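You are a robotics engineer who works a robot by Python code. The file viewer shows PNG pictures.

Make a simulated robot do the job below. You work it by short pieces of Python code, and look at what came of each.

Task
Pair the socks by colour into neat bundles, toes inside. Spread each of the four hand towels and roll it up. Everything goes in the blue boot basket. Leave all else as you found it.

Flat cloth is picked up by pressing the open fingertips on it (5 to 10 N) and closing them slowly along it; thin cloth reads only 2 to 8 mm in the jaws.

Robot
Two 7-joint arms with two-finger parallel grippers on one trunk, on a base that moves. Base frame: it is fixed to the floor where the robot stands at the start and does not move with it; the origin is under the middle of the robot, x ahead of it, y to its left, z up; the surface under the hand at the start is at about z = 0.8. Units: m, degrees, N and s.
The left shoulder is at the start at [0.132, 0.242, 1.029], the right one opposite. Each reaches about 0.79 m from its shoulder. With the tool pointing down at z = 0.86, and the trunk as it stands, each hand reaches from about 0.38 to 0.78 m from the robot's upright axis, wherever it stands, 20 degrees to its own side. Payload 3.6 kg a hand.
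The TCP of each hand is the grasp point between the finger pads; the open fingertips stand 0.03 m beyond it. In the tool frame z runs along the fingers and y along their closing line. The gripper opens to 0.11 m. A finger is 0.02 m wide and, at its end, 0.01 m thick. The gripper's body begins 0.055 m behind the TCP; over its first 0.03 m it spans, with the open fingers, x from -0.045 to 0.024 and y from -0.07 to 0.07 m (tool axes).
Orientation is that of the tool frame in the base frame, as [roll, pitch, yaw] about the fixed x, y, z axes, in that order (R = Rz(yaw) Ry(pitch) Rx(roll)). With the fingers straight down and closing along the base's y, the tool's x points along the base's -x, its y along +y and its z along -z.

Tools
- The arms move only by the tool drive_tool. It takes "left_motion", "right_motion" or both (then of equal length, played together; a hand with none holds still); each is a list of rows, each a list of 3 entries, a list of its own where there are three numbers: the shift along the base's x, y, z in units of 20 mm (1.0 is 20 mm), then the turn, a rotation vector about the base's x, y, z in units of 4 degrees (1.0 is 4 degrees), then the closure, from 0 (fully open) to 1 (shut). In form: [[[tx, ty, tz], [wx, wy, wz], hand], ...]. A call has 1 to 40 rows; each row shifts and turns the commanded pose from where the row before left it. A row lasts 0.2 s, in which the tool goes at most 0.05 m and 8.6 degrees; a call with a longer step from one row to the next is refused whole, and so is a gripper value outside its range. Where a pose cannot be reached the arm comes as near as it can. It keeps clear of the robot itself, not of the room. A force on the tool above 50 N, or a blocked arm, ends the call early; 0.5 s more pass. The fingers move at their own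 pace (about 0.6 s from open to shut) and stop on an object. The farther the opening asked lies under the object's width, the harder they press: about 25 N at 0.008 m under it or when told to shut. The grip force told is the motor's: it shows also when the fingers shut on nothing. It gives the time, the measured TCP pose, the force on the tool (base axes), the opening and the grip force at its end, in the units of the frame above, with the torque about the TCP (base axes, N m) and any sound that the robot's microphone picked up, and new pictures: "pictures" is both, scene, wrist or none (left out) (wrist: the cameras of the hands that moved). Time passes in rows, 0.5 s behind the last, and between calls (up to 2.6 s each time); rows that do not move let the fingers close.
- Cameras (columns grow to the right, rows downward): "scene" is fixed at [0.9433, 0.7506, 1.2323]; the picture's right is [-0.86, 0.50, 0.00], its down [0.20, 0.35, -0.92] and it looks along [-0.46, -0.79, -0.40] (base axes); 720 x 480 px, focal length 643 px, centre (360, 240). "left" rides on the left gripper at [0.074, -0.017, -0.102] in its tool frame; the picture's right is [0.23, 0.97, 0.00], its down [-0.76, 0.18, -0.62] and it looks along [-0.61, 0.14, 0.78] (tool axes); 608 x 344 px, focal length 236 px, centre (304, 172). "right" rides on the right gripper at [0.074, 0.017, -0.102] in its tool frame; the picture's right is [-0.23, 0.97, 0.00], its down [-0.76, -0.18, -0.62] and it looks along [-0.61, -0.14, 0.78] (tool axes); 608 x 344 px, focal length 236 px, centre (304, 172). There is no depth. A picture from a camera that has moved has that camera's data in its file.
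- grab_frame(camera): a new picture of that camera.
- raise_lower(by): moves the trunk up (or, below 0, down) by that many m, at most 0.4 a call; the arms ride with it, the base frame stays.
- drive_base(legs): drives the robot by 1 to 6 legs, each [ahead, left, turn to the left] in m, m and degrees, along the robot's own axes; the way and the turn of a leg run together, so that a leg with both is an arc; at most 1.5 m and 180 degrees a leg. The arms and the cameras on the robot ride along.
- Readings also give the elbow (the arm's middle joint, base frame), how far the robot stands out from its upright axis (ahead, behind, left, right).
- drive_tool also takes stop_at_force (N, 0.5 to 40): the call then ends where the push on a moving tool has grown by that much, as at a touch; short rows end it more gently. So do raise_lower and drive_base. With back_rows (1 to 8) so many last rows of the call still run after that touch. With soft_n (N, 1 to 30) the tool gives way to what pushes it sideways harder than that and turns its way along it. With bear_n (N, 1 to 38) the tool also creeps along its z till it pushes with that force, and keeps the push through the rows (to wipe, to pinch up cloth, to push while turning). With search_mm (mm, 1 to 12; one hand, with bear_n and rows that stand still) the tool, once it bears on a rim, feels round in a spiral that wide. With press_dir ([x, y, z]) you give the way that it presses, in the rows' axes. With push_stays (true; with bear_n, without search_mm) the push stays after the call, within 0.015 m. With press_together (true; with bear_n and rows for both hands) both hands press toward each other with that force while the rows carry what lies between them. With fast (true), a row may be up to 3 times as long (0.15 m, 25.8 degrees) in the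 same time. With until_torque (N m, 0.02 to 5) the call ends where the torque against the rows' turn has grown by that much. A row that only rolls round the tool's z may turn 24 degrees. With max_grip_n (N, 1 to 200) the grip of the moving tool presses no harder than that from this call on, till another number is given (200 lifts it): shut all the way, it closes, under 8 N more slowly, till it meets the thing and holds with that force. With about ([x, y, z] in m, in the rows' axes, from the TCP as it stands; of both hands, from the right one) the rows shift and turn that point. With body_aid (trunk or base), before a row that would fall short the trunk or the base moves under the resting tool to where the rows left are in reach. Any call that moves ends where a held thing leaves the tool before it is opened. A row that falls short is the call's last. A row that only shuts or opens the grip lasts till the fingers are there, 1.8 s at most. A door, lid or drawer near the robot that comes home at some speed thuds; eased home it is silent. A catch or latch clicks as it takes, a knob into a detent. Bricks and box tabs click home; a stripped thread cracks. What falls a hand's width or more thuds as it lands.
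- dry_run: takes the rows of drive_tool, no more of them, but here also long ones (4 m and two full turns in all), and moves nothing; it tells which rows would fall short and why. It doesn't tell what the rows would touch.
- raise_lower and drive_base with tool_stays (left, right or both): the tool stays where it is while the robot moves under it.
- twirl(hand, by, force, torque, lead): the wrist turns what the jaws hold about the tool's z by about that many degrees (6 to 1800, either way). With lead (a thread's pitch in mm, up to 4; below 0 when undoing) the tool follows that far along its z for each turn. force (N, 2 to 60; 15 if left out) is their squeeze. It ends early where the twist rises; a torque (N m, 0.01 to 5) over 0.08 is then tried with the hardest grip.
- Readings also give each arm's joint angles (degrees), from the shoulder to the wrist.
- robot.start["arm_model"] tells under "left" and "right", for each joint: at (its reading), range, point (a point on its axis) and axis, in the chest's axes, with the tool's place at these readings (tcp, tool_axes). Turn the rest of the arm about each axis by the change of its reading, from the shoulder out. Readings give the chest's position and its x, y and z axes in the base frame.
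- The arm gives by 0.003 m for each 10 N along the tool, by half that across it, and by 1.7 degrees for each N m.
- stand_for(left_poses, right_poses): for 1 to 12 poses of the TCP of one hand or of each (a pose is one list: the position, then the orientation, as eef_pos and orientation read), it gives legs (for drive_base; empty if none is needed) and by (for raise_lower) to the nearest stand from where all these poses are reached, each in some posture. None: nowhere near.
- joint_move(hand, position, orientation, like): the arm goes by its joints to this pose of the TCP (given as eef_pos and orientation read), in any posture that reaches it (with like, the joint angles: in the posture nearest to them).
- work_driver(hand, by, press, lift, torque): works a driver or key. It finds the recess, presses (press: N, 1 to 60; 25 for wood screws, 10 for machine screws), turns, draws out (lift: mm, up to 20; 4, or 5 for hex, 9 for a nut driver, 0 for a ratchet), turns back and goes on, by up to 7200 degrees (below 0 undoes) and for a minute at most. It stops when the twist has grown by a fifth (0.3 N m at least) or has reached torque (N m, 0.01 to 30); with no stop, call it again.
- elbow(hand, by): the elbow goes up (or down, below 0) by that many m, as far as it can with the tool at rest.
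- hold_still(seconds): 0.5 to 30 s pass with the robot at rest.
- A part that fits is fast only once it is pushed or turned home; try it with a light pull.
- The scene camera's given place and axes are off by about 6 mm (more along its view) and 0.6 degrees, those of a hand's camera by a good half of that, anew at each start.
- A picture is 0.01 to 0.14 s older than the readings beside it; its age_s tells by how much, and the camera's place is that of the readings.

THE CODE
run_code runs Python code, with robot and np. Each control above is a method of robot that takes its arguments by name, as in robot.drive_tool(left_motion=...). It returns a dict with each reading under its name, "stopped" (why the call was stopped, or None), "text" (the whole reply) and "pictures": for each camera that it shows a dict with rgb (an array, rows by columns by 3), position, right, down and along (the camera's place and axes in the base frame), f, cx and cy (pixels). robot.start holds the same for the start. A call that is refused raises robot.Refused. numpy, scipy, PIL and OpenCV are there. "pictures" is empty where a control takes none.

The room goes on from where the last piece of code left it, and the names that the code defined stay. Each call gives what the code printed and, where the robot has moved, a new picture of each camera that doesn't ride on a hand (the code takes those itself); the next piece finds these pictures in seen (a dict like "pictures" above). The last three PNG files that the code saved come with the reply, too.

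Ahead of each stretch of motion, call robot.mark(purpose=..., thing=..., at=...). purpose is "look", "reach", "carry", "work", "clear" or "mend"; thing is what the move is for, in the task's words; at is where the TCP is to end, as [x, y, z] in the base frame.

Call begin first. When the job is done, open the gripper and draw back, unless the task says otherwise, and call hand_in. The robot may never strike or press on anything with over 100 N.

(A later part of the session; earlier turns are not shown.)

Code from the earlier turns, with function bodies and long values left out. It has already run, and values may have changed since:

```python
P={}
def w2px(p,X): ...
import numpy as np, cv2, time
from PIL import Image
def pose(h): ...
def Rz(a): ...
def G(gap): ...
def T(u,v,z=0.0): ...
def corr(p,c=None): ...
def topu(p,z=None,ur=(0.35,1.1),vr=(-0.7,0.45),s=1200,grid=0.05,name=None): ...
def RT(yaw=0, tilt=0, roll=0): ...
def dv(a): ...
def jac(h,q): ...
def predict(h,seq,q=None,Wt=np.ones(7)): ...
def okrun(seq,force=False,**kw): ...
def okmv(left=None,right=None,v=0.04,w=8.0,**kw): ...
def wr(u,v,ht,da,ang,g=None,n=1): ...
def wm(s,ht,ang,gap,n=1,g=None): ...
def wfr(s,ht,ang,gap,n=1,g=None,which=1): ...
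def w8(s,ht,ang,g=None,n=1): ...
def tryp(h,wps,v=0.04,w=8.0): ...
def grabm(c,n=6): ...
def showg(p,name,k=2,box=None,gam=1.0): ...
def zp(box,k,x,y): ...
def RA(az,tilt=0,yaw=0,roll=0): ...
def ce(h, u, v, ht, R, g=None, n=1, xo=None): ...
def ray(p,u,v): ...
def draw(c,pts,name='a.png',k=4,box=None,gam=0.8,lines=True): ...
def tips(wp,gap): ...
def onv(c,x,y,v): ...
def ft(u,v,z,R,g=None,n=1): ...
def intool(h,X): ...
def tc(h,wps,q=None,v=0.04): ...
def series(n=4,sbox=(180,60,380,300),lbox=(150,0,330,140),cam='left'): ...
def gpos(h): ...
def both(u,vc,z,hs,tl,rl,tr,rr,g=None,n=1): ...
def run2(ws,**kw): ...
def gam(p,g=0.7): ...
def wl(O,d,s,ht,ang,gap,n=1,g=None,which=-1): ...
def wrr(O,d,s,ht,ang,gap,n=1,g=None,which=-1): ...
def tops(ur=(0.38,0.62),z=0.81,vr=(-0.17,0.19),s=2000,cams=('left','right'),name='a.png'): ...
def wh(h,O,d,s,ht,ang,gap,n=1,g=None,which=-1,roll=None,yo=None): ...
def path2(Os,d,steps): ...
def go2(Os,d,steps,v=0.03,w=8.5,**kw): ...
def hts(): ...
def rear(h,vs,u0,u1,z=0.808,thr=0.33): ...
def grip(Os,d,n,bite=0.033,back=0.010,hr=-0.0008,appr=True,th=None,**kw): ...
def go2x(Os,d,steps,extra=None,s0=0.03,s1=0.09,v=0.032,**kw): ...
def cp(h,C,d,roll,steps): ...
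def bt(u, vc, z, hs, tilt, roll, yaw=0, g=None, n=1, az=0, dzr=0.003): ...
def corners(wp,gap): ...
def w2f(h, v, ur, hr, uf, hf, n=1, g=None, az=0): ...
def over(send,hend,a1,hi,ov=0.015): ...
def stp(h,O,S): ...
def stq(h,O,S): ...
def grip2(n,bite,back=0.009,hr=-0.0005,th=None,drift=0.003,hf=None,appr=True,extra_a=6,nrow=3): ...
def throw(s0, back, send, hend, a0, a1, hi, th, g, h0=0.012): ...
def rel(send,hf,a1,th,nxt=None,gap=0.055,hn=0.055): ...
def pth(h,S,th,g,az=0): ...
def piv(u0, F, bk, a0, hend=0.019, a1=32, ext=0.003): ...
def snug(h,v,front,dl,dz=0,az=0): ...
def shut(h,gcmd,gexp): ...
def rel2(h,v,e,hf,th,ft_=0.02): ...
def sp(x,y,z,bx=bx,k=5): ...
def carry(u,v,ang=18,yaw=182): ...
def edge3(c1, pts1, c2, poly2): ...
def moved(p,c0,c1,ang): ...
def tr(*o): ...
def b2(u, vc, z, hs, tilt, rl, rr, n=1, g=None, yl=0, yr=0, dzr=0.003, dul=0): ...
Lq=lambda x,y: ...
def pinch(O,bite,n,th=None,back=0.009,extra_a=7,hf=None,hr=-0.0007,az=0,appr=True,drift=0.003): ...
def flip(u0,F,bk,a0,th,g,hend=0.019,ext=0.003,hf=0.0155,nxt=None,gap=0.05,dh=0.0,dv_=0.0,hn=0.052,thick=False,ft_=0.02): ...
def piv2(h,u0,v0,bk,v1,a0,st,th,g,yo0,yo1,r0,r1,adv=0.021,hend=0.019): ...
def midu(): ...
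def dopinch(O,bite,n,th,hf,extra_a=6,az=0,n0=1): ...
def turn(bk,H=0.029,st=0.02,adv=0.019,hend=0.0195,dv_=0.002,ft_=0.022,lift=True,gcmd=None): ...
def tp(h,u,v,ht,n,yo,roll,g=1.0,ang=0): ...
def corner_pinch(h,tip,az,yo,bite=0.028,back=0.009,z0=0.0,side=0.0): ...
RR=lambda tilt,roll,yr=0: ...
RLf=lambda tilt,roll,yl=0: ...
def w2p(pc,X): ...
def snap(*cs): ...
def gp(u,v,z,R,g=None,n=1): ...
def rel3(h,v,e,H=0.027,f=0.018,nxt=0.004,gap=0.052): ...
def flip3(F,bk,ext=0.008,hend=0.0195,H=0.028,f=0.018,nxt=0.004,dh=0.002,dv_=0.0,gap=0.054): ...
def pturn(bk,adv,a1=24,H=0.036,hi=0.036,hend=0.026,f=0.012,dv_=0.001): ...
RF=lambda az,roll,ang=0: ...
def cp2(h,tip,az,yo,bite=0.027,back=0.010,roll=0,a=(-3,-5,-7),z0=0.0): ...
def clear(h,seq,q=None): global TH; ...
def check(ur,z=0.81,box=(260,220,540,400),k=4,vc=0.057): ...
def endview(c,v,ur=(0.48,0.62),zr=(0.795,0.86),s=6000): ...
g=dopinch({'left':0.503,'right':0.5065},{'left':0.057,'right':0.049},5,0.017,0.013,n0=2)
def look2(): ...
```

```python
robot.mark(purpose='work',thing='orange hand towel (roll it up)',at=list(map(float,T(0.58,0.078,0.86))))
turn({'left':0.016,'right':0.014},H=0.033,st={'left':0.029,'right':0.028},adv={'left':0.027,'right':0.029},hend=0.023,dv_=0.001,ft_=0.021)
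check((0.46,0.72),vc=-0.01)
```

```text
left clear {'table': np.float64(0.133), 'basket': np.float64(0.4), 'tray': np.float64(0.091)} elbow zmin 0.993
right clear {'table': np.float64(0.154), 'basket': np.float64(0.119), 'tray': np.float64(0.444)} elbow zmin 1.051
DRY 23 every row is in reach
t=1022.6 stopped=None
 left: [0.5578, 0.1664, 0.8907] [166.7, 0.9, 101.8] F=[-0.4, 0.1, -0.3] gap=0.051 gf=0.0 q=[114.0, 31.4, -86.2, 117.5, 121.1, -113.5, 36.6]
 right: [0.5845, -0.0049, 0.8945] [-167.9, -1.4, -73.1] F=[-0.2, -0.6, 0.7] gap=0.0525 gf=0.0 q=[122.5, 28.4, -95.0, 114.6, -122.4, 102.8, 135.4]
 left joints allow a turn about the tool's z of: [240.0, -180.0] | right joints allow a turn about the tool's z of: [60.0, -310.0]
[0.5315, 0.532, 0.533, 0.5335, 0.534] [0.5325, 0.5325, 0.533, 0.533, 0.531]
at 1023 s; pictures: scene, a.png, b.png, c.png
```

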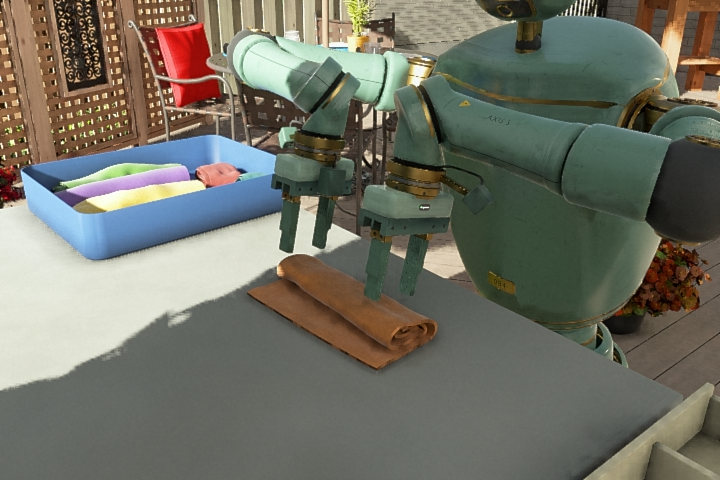

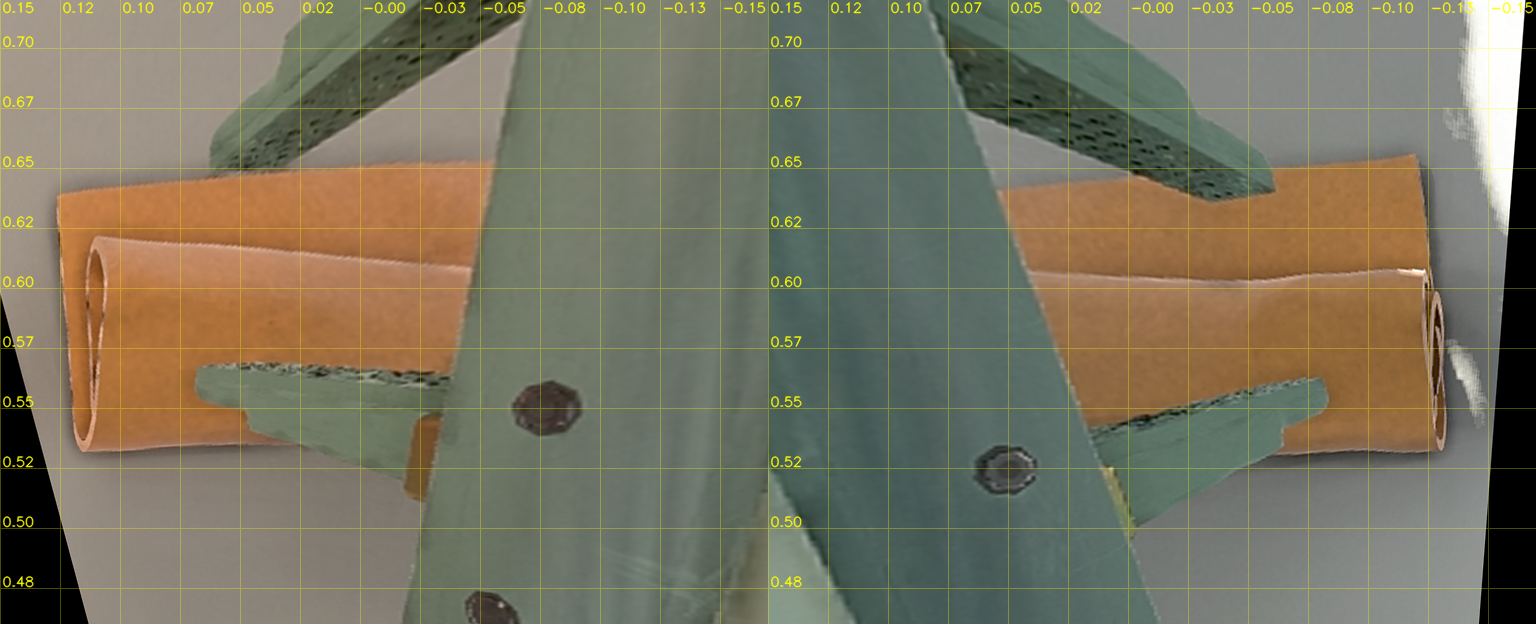

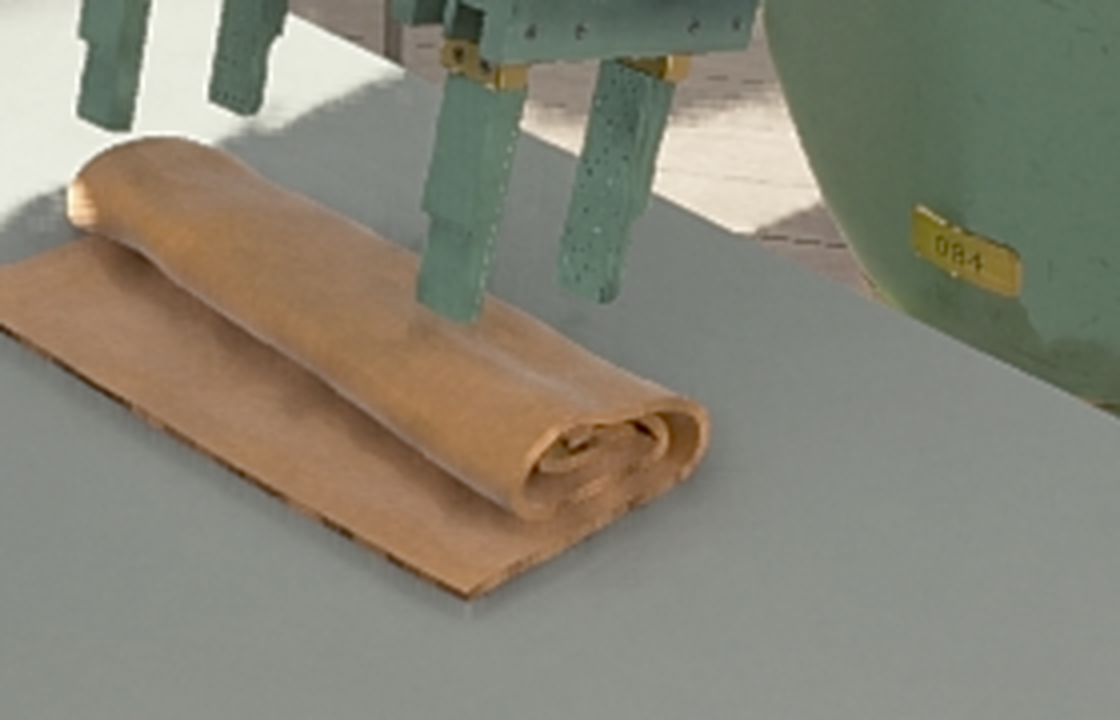

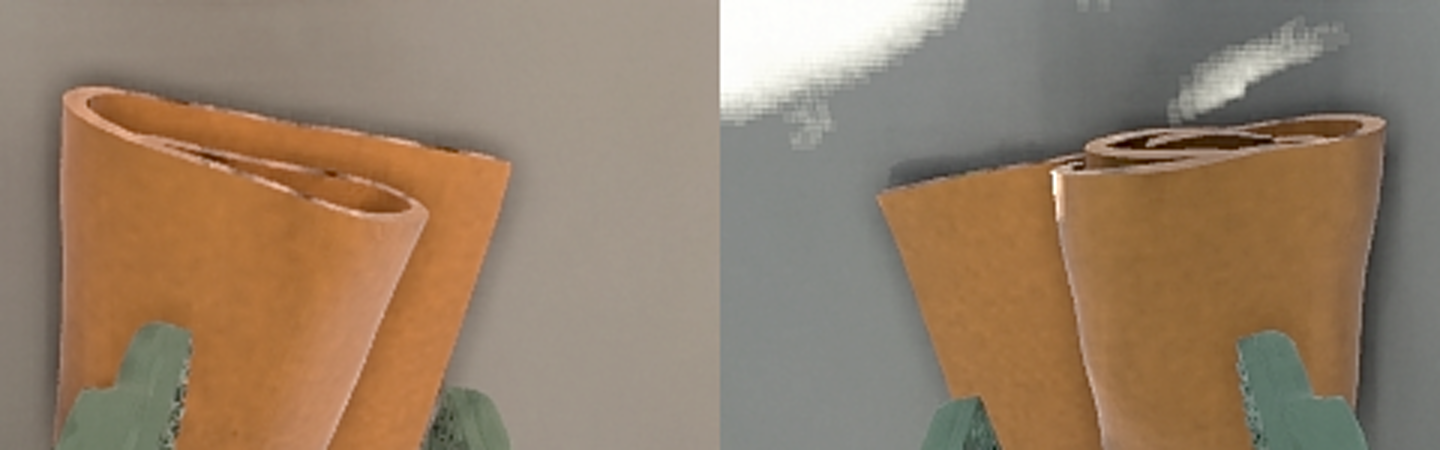

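```python
VV={'left':0.078,'right':-0.094}
robot.mark(purpose='work',thing='orange hand towel (roll it up)',at=list(map(float,T(0.58,0.078,0.83))))
g=dopinch({'left':0.533,'right':0.5325},{'left':0.063,'right':0.057},6,0.019,0.0148,n0=2)
print(g, midu())
look2()
```

```text
left clear {'table': np.float64(0.156), 'basket': np.float64(0.411), 'tray': np.float64(0.098)} elbow zmin 1.016
right clear {'table': np.float64(0.163), 'basket': np.float64(0.118), 'tray': np.float64(0.446)} elbow zmin 1.063
DRY 12 every row is in reach
t=1025.9 stopped=None
 left: [0.556, 0.1624, 0.8407] [161.4, 0.8, 101.2] F=[-0.4, -2.1, 0.1] gap=0.0168 gf=16.3 q=[107.3, 31.3, -89.5, 121.9, 106.2, -110.6, 39.4]
 right: [0.5745, -0.0076, 0.8456] [-160.6, -2.6, -74.0] F=[-1.2, 2.1, 3.3] gap=0.0164 gf=16.5 q=[117.8, 28.7, -99.7, 122.7, -136.2, 99.3, 147.0]
 left joints allow a turn about the tool's z of: [230.0, -140.0] | right joints allow a turn about the tool's z of: [50.0, -340.0]
left rear [0.5757 0.0771 0.0086] front [0.5916 0.0779 0.0139]
right rear [ 0.5693 -0.0945  0.0106] front [ 0.5846 -0.0923  0.0161]
[0.0168, 0.0164] {'left': (np.float64(0.5836100250607665), np.float64(0.07746987501519055), np.float64(-18.6164554374241), 0.0168), 'right': (np.float64(0.5769512356283938), np.float64(-0.09341210743845613), np.float64(-19.566789407964663), 0.0164)}
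at 1026 s; pictures: scene, b.png, c.png
```

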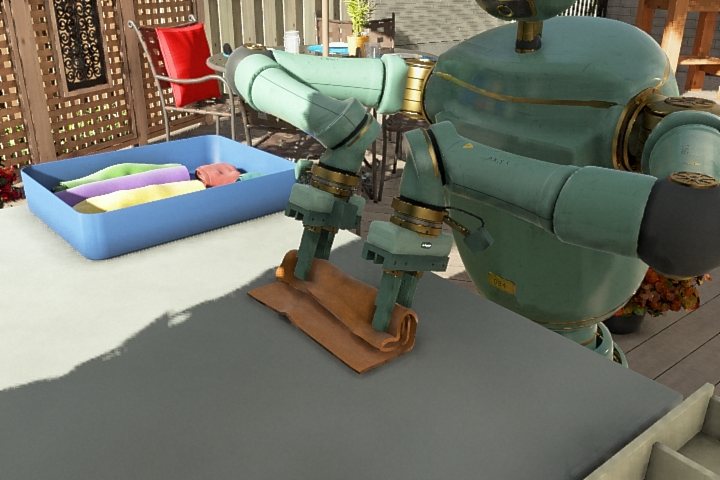

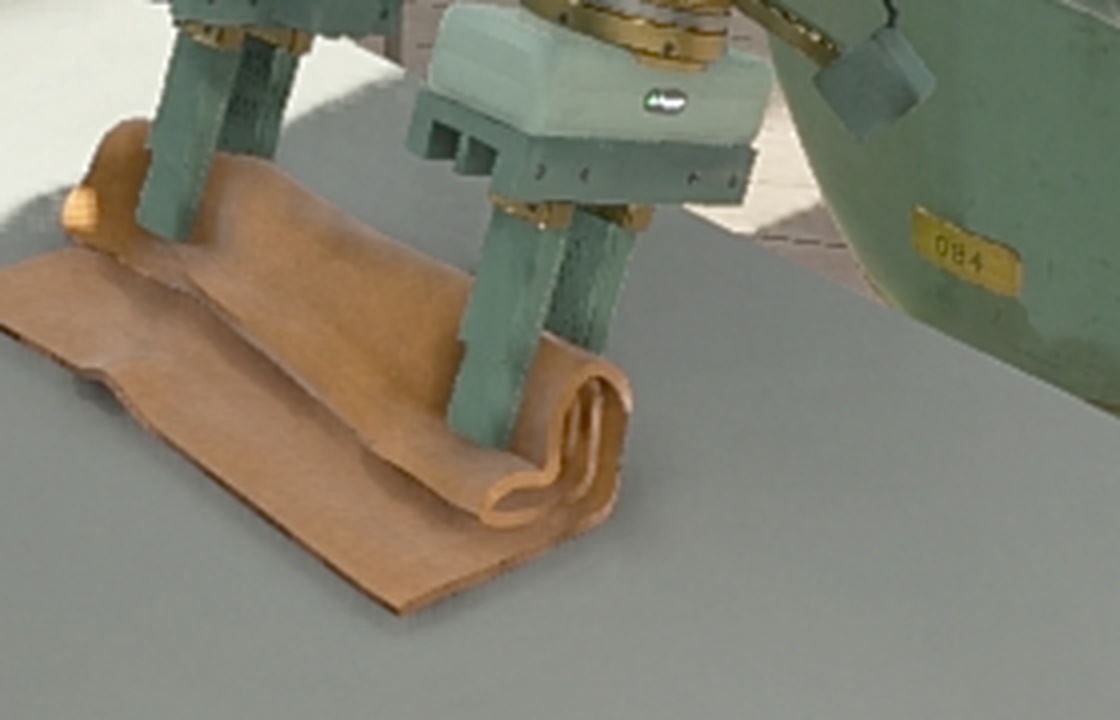

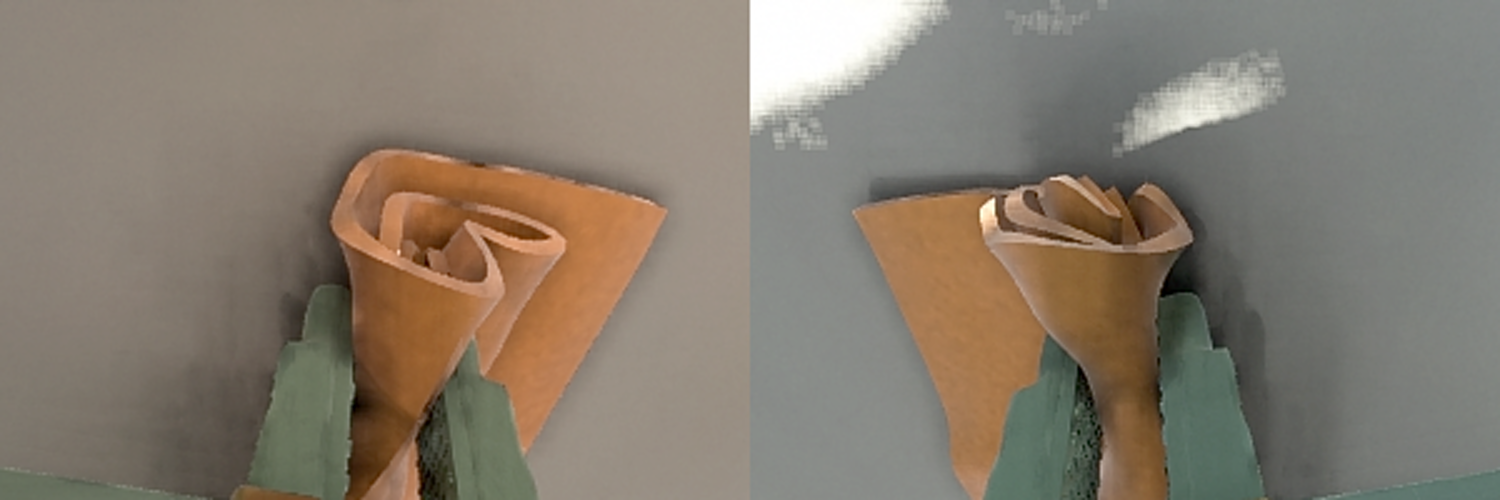

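```python
robot.mark(purpose='work',thing='orange hand towel (roll it up)',at=list(map(float,T(0.61,0.08,0.865))))
turn({'left':0.012,'right':0.010},H=0.036,st={'left':0.031,'right':0.029},adv={'left':0.027,'right':0.033},hend=0.025,dv_=0.002,ft_=0.022)
check((0.50,0.72),vc=-0.01)
```

```text
left clear {'table': np.float64(0.126), 'basket': np.float64(0.404), 'tray': np.float64(0.076)} elbow zmin 0.986
right clear {'table': np.float64(0.156), 'basket': np.float64(0.12), 'tray': np.float64(0.441)} elbow zmin 1.058
DRY 23 left hand would fall short: row 9 (row 9: joint 5 at its end (1 is at the shoulder); short by 0.007 m and 4.0 degrees; another posture of the arm reaches the last pose; with body_aid the robot looks for a place from which the rows are in reach)
NOT RUN
[0.5655, 0.5675, 0.5725, 0.577, 0.582] [0.5635, 0.567, 0.5695, 0.573, 0.5725]
at 1026 s; pictures: scene, a.png, b.png, c.png
```

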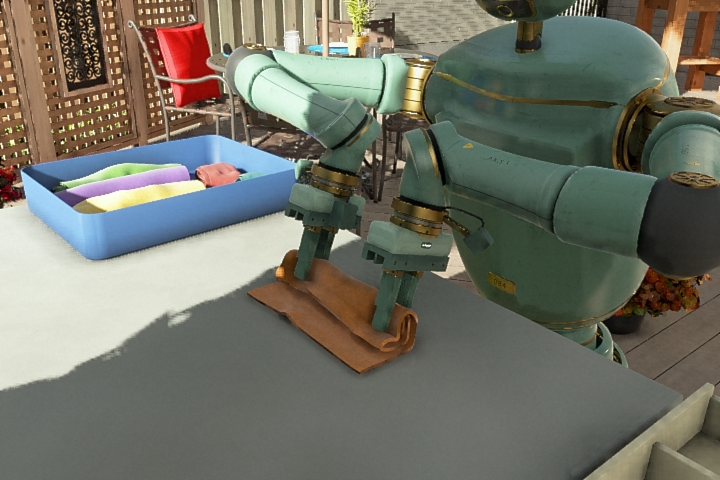

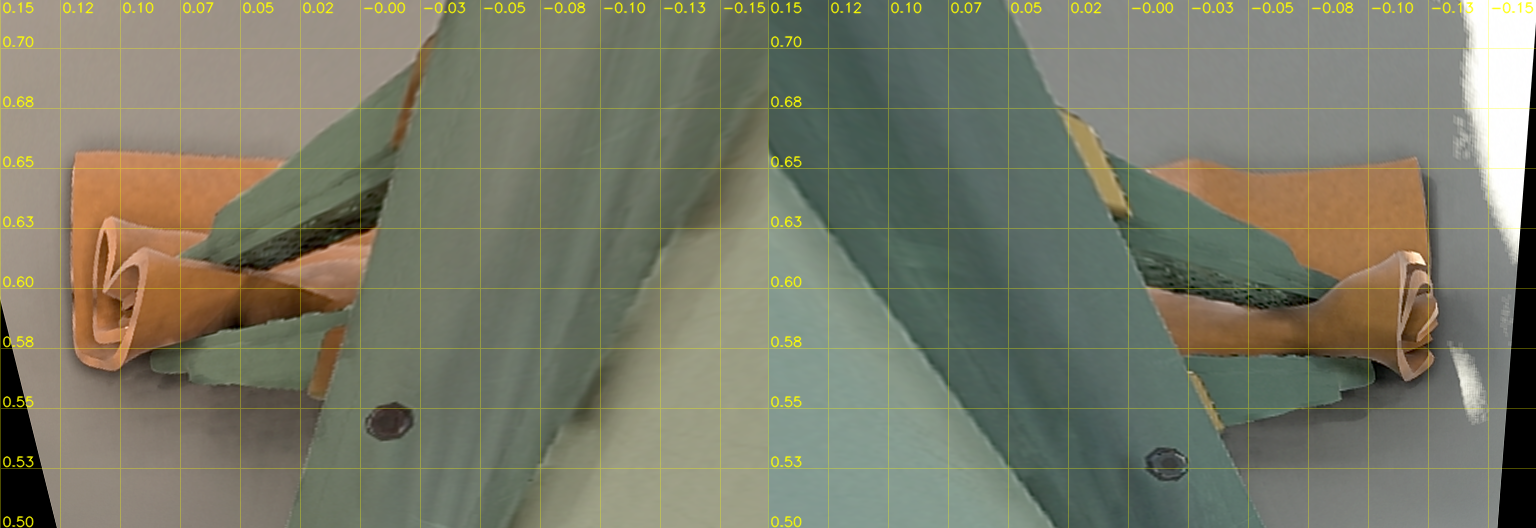

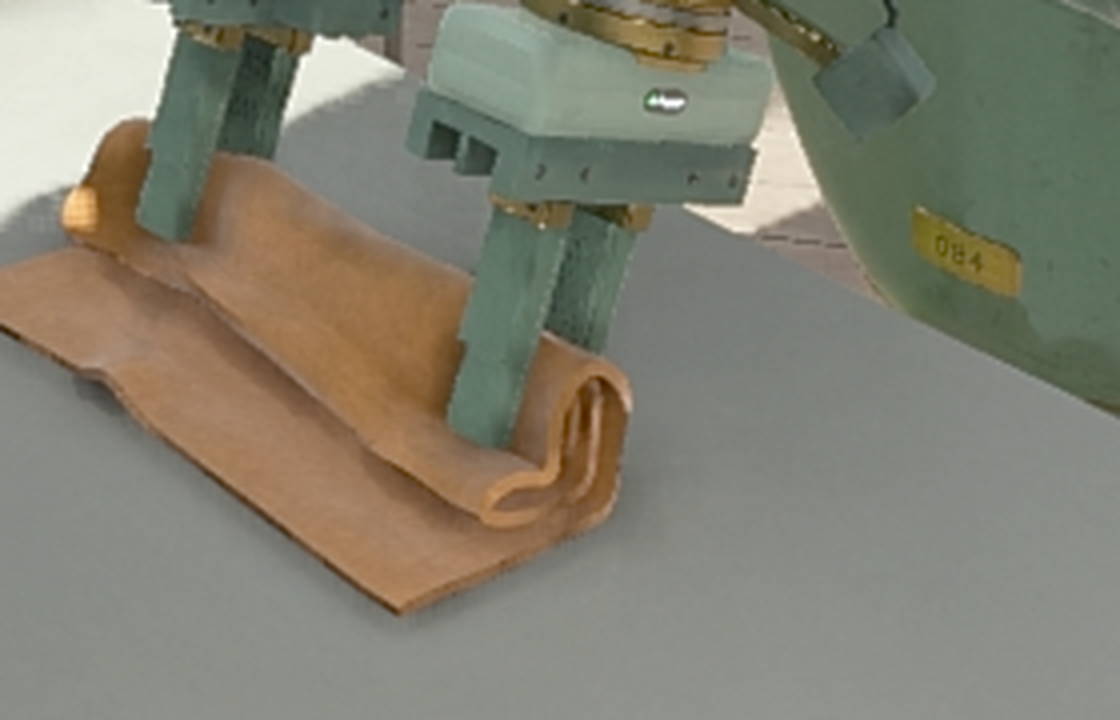

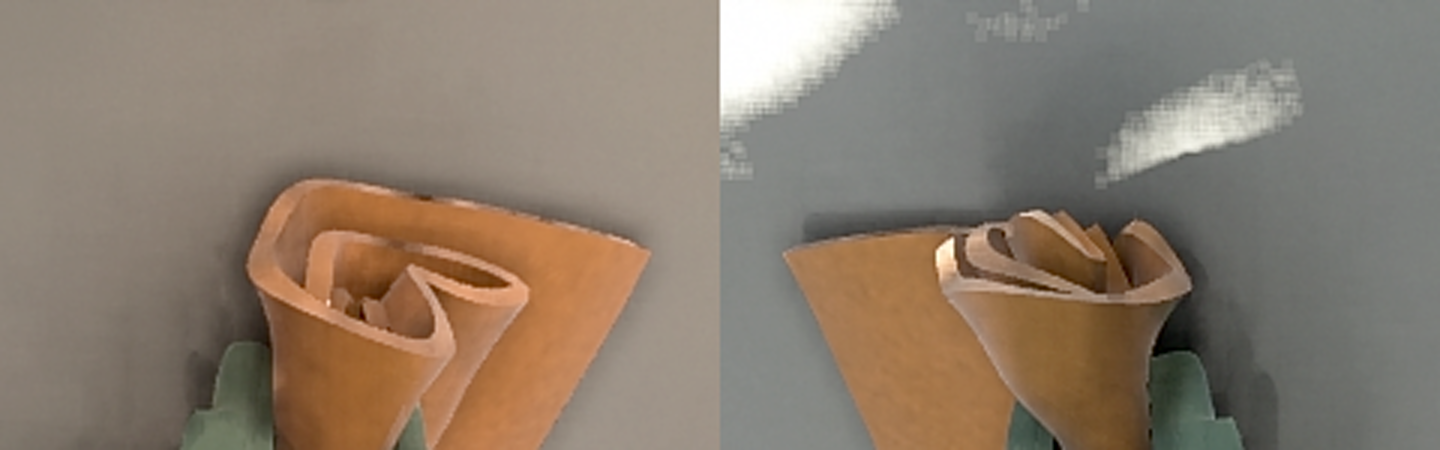

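```python
def piv2(h,u0,v0,bk,v1,a0,st,th,g,yo0,yo1,r0,r1,adv=0.021,hend=0.019):
    A=AMAX[h]; D=A-a0; b=u0-bk
    S=[(u0-0.4*bk,0.020,a0+0.2*D,0.3,2),(u0-0.85*bk,st+0.010,a0+0.55*D,0.7,2),(b+0.003,st+0.013,a0+0.9*D,1,2),(b+0.007,st+0.006,A,1,1),(b+0.007+0.55*(adv-0.007),0.5*(st+0.006+hend),A,1,1),(b+adv,hend,A,1,2)]
    return [wh(h,(0,v0+(v1-v0)*t),dv(0),u,ht,a,th,n,g,0,roll=r0+(r1-r0)*t,yo=yo0+(yo1-yo0)*t) for u,ht,a,t,n in S]
AMAX={'left':29,'right':32}
turn({'left':0.034,'right':0.030},H=0.036,st={'left':0.033,'right':0.029},adv={'left':0.028,'right':0.033},hend=0.025,dv_=0.002,ft_=0.022)
check((0.48,0.70),vc=-0.01)
```

```text
left clear {'table': np.float64(0.158), 'basket': np.float64(0.412), 'tray': np.float64(0.106)} elbow zmin 1.025
right clear {'table': np.float64(0.156), 'basket': np.float64(0.12), 'tray': np.float64(0.441)} elbow zmin 1.056
DRY 23 every row is in reach
t=1031.1 stopped=None
 left: [0.5769, 0.1709, 0.8951] [167.9, 1.1, 101.7] F=[-0.3, -0.1, -0.1] gap=0.0525 gf=0.0 q=[114.3, 30.9, -85.9, 112.4, 122.3, -113.1, 31.8]
 right: [0.6046, 0.002, 0.8957] [-168.3, -2.0, -73.7] F=[-0.3, -0.6, 0.6] gap=0.0525 gf=0.2 q=[124.2, 26.2, -97.3, 109.1, -120.0, 101.0, 133.1]
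 left joints allow a turn about the tool's z of: [230.0, -180.0] | right joints allow a turn about the tool's z of: [60.0, -310.0]
[0.5545, 0.556, 0.557, 0.557, 0.5575] [0.576, 0.5745, 0.574, 0.573, 0.5715]
at 1031 s; pictures: scene, a.png, b.png, c.png
```

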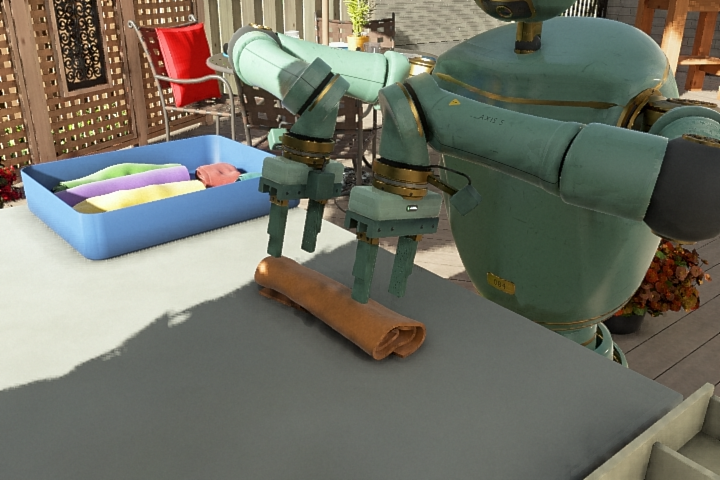

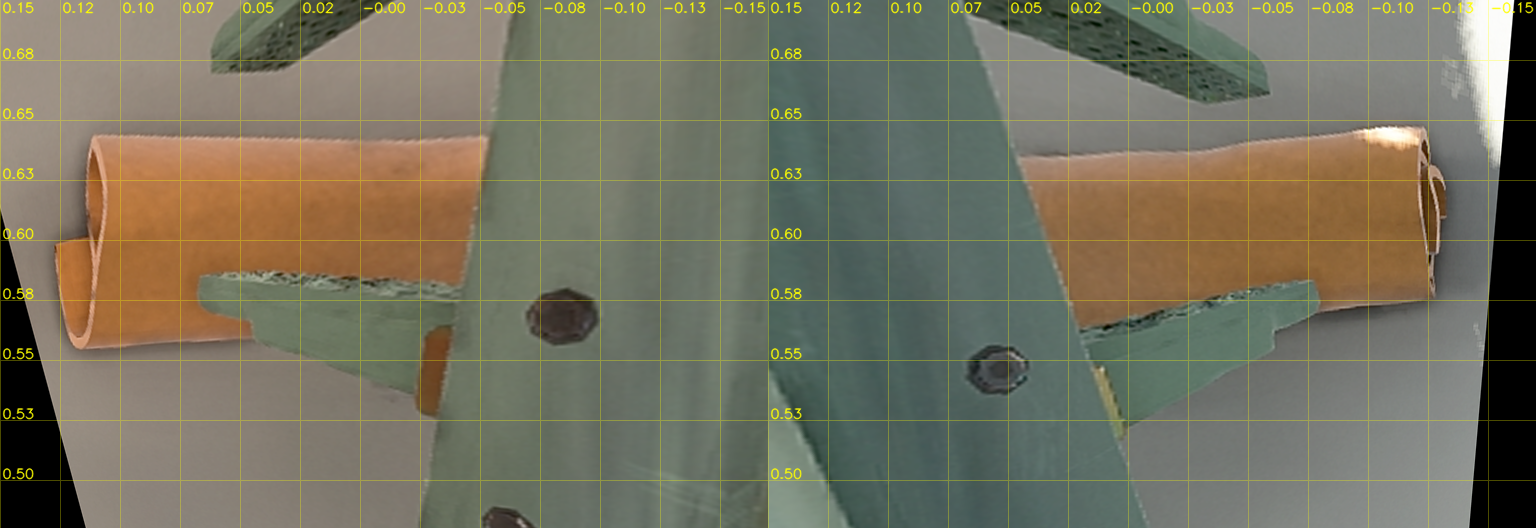

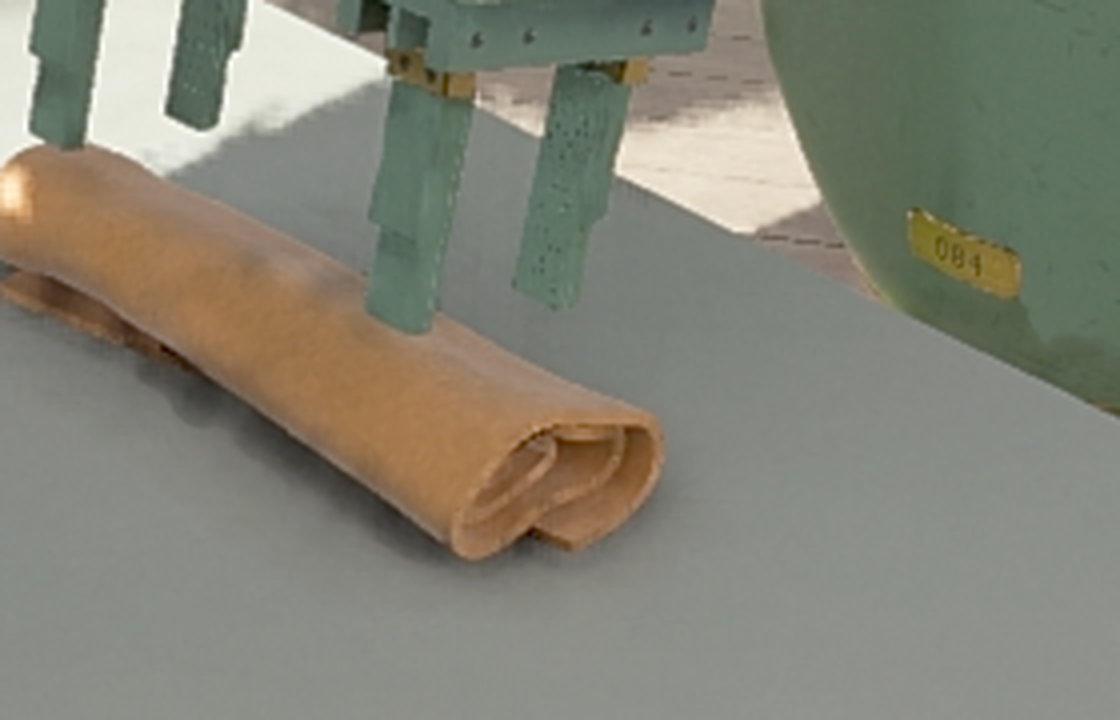

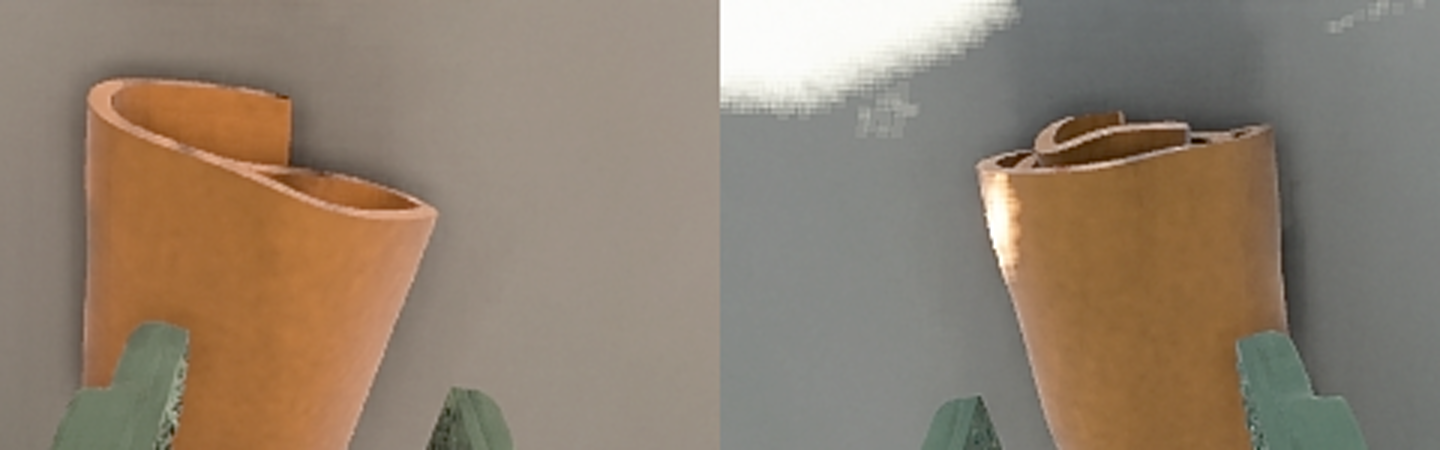

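```python
print(midu())
uc,vc,az=0.600,-0.005,2.5
Rp=RT(90+az,0,0)
RL=RT(-87,0,0)
WR=[ft(0.602,-0.05,0.868,RT(95,5,0),G(0.075),1),ft(uc,vc,0.860,Rp,G(0.096),2),ft(uc,vc,0.8056,Rp,G(0.096),3),ft(uc,vc,0.8056,Rp,G(0.034),4),ft(uc,vc,0.8056,Rp,G(0.020),2)]
WL=[ft(0.595,0.145,0.885,RT(-87,8,0),G(0.06),1),ft(0.58,0.205,0.91,RT(-87,4,0),G(0.07),2),ft(0.56,0.245,0.94,RL,G(0.08),3),ft(0.555,0.25,0.945,RL,G(0.08),4),ft(0.555,0.25,0.945,RL,G(0.08),2)]
print(pose('right')[1].as_euler('xyz',degrees=True).round(1),WR[0][1].as_euler('xyz',degrees=True).round(1),Rp.as_euler('xyz',degrees=True).round(1))
print(pose('left')[1].as_euler('xyz',degrees=True).round(1),WL[0][1].as_euler('xyz',degrees=True).round(1),RL.as_euler('xyz',degrees=True).round(1))
tops((0.35,0.85),0.84,(-0.80,-0.30),1600,cams=('scene',),name='a.png')
showg(P['scene'],'b.png',4,(10,130,310,280),0.8)
```

```text
{'left': (np.float64(0.6022789543761067), np.float64(0.08248929950117762), np.float64(-12.141850172981636), 0.0525), 'right': (np.float64(0.6042673096098465), np.float64(-0.08863242218913957), np.float64(-11.861246925043227), 0.0525)}
[-168.3   -2.   -73.7] [-175.    -0.4  -76.4] [-180.     0.   -78.9]
[167.9   1.1 101.7] [172.    0.4 101.6] [180.    0.  101.6]
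at 1031 s; pictures: a.png, b.png
```

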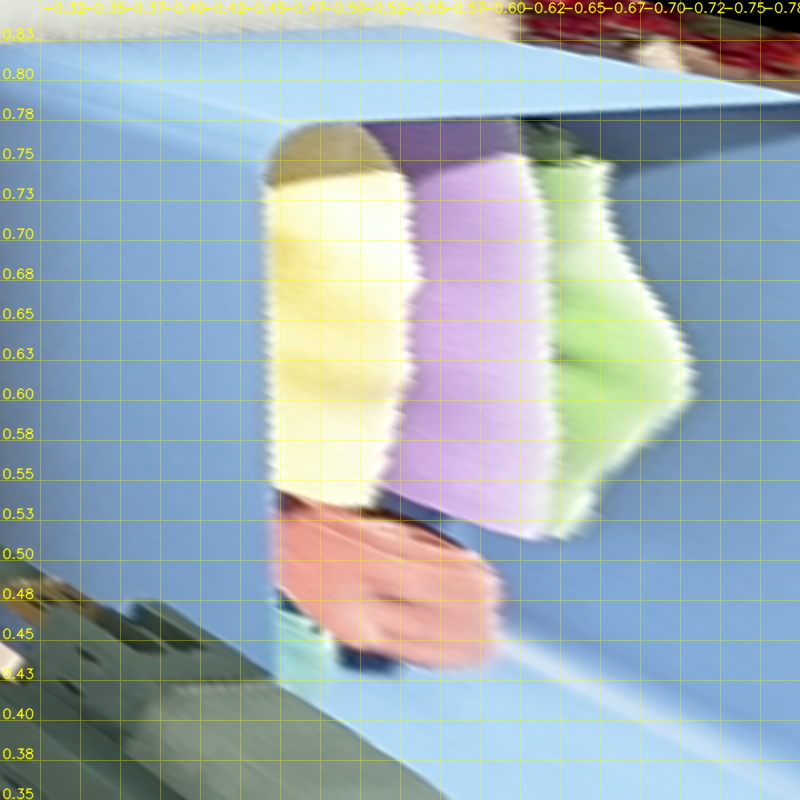

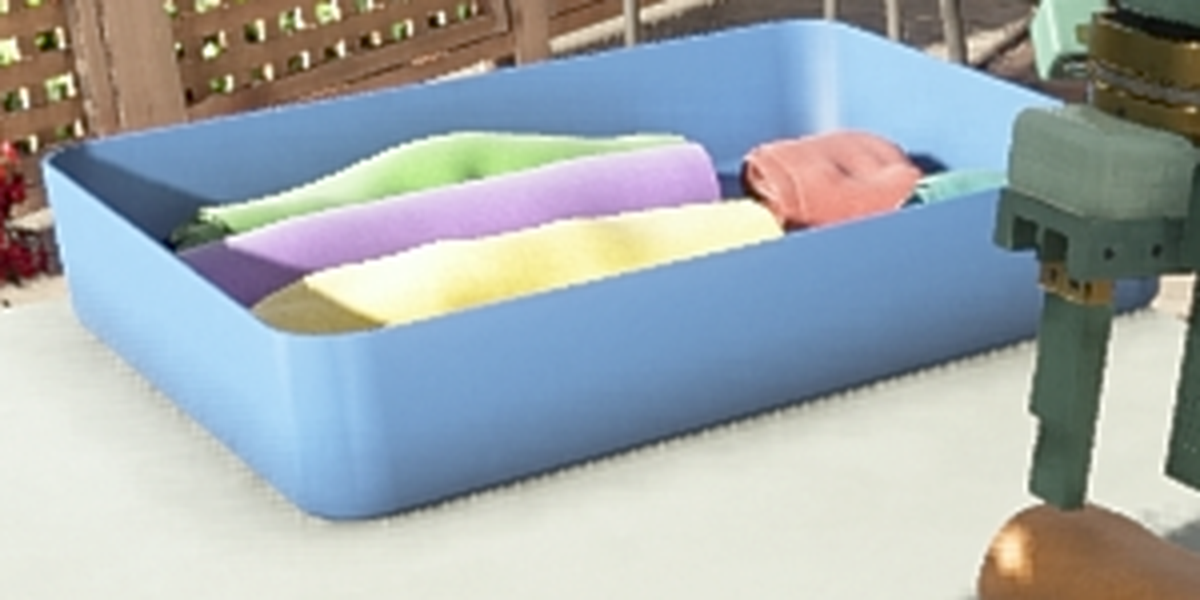

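```python
robot.mark(purpose='reach',thing='orange hand towel (rolled)',at=list(map(float,WR[2][0])))
okmv(left=WL,right=WR,v=0.04,w=8.5)
for c in ['scene','right']: P[c]=grabm(c,2)
showg(P['scene'],'b.png',4,(220,220,500,400),0.65)
showg(P['right'],'c.png',2,(0,0,608,344),0.7)
```

```text
left clear {'table': np.float64(0.187), 'basket': np.float64(0.471), 'tray': np.float64(0.135)} elbow zmin 1.059
right clear {'table': np.float64(0.166), 'basket': np.float64(0.135), 'tray': np.float64(0.364)} elbow zmin 1.054
DRY 13 every row is in reach
t=1034.7 stopped=None
 left: [0.5115, 0.3302, 0.974] [-180.0, -0.5, 101.6] F=[-0.2, 0.0, -0.2] gap=0.0804 gf=0.1 q=[129.2, 57.0, -88.3, 114.2, 154.4, -129.1, 19.1]
 right: [0.5939, 0.0846, 0.836] [180.0, 0.1, -79.1] F=[-0.7, 0.4, 2.1] gap=0.0227 gf=9.2 q=[114.7, 10.1, -97.2, 89.7, -115.3, 101.0, 135.1]
 left joints allow a turn about the tool's z of: [210.0, -180.0] | right joints allow a turn about the tool's z of: [40.0, -310.0]
at 1035 s; pictures: scene, b.png, c.png
```

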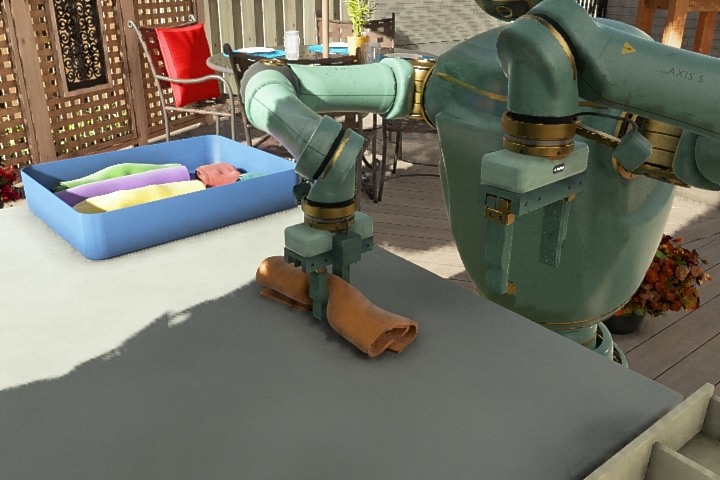

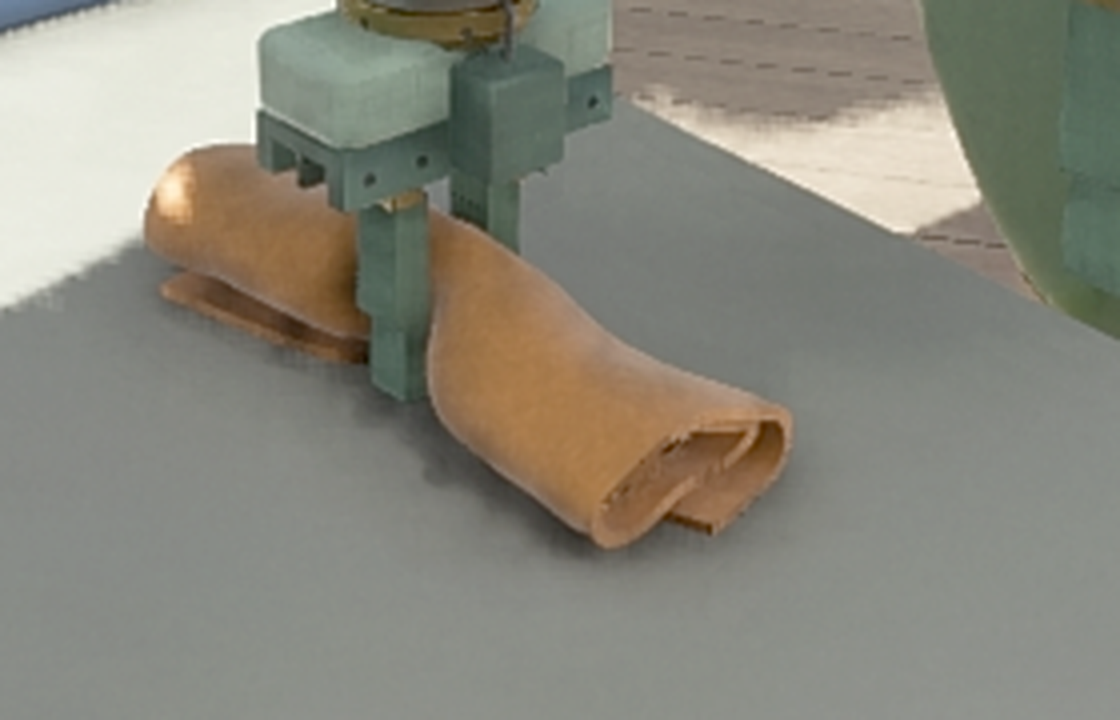

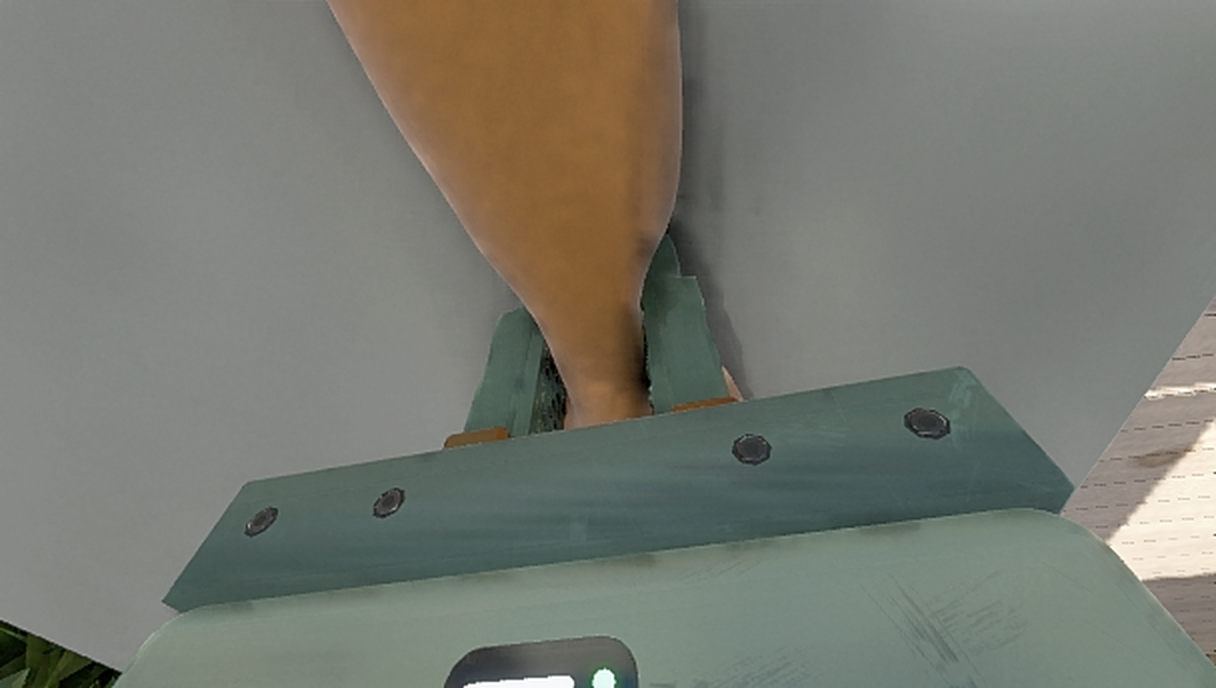

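```python
g=G(0.019)
W=[ft(0.60,-0.008,0.87,Rp,g,2),ft(0.59,-0.07,0.94,RT(109,0,0),g,1),ft(0.597,-0.20,0.97,RT(127,0,0),g,1),ft(0.63,-0.33,0.972,Rz(65)*RT(90,-4,0),g,1),ft(0.662,-0.405,0.950,Rz(89)*RT(90,-6,0),g,2)]
robot.mark(purpose='carry',thing='orange hand towel (rolled) to the blue boot basket',at=list(map(float,ft(0.667,-0.43,0.815,Rz(90)*RT(90,-6,0))[0])))
okmv(right=W,v=0.035,w=7)
for c in ['scene','right']: P[c]=grabm(c,2)
showg(P['scene'],'b.png',4,(10,100,310,280),0.8)
showg(P['right'],'c.png',2,(0,0,608,344),0.8)
Image.fromarray(np.hstack([topu(P['right'],z,(0.38,0.84),(-0.62,-0.30),2000,0.025) for z in (0.873,0.81)])).save('a.png')
```

```text
right clear {'table': np.float64(0.193), 'basket': np.float64(0.144), 'tray': np.float64(0.379)} elbow zmin 1.073
DRY 18 every row is in reach
t=1039.5 stopped=None
 right: [0.7153, -0.2979, 0.9803] [174.1, 0.3, 7.6] F=[-0.8, -0.2, -0.3] gap=0.0212 gf=5.7 q=[145.4, 49.2, -121.2, 79.4, -111.6, 117.1, -14.7]
 right joints allow a turn about the tool's z of: [210.0, -160.0]
at 1040 s; pictures: scene, b.png, c.png, a.png
```

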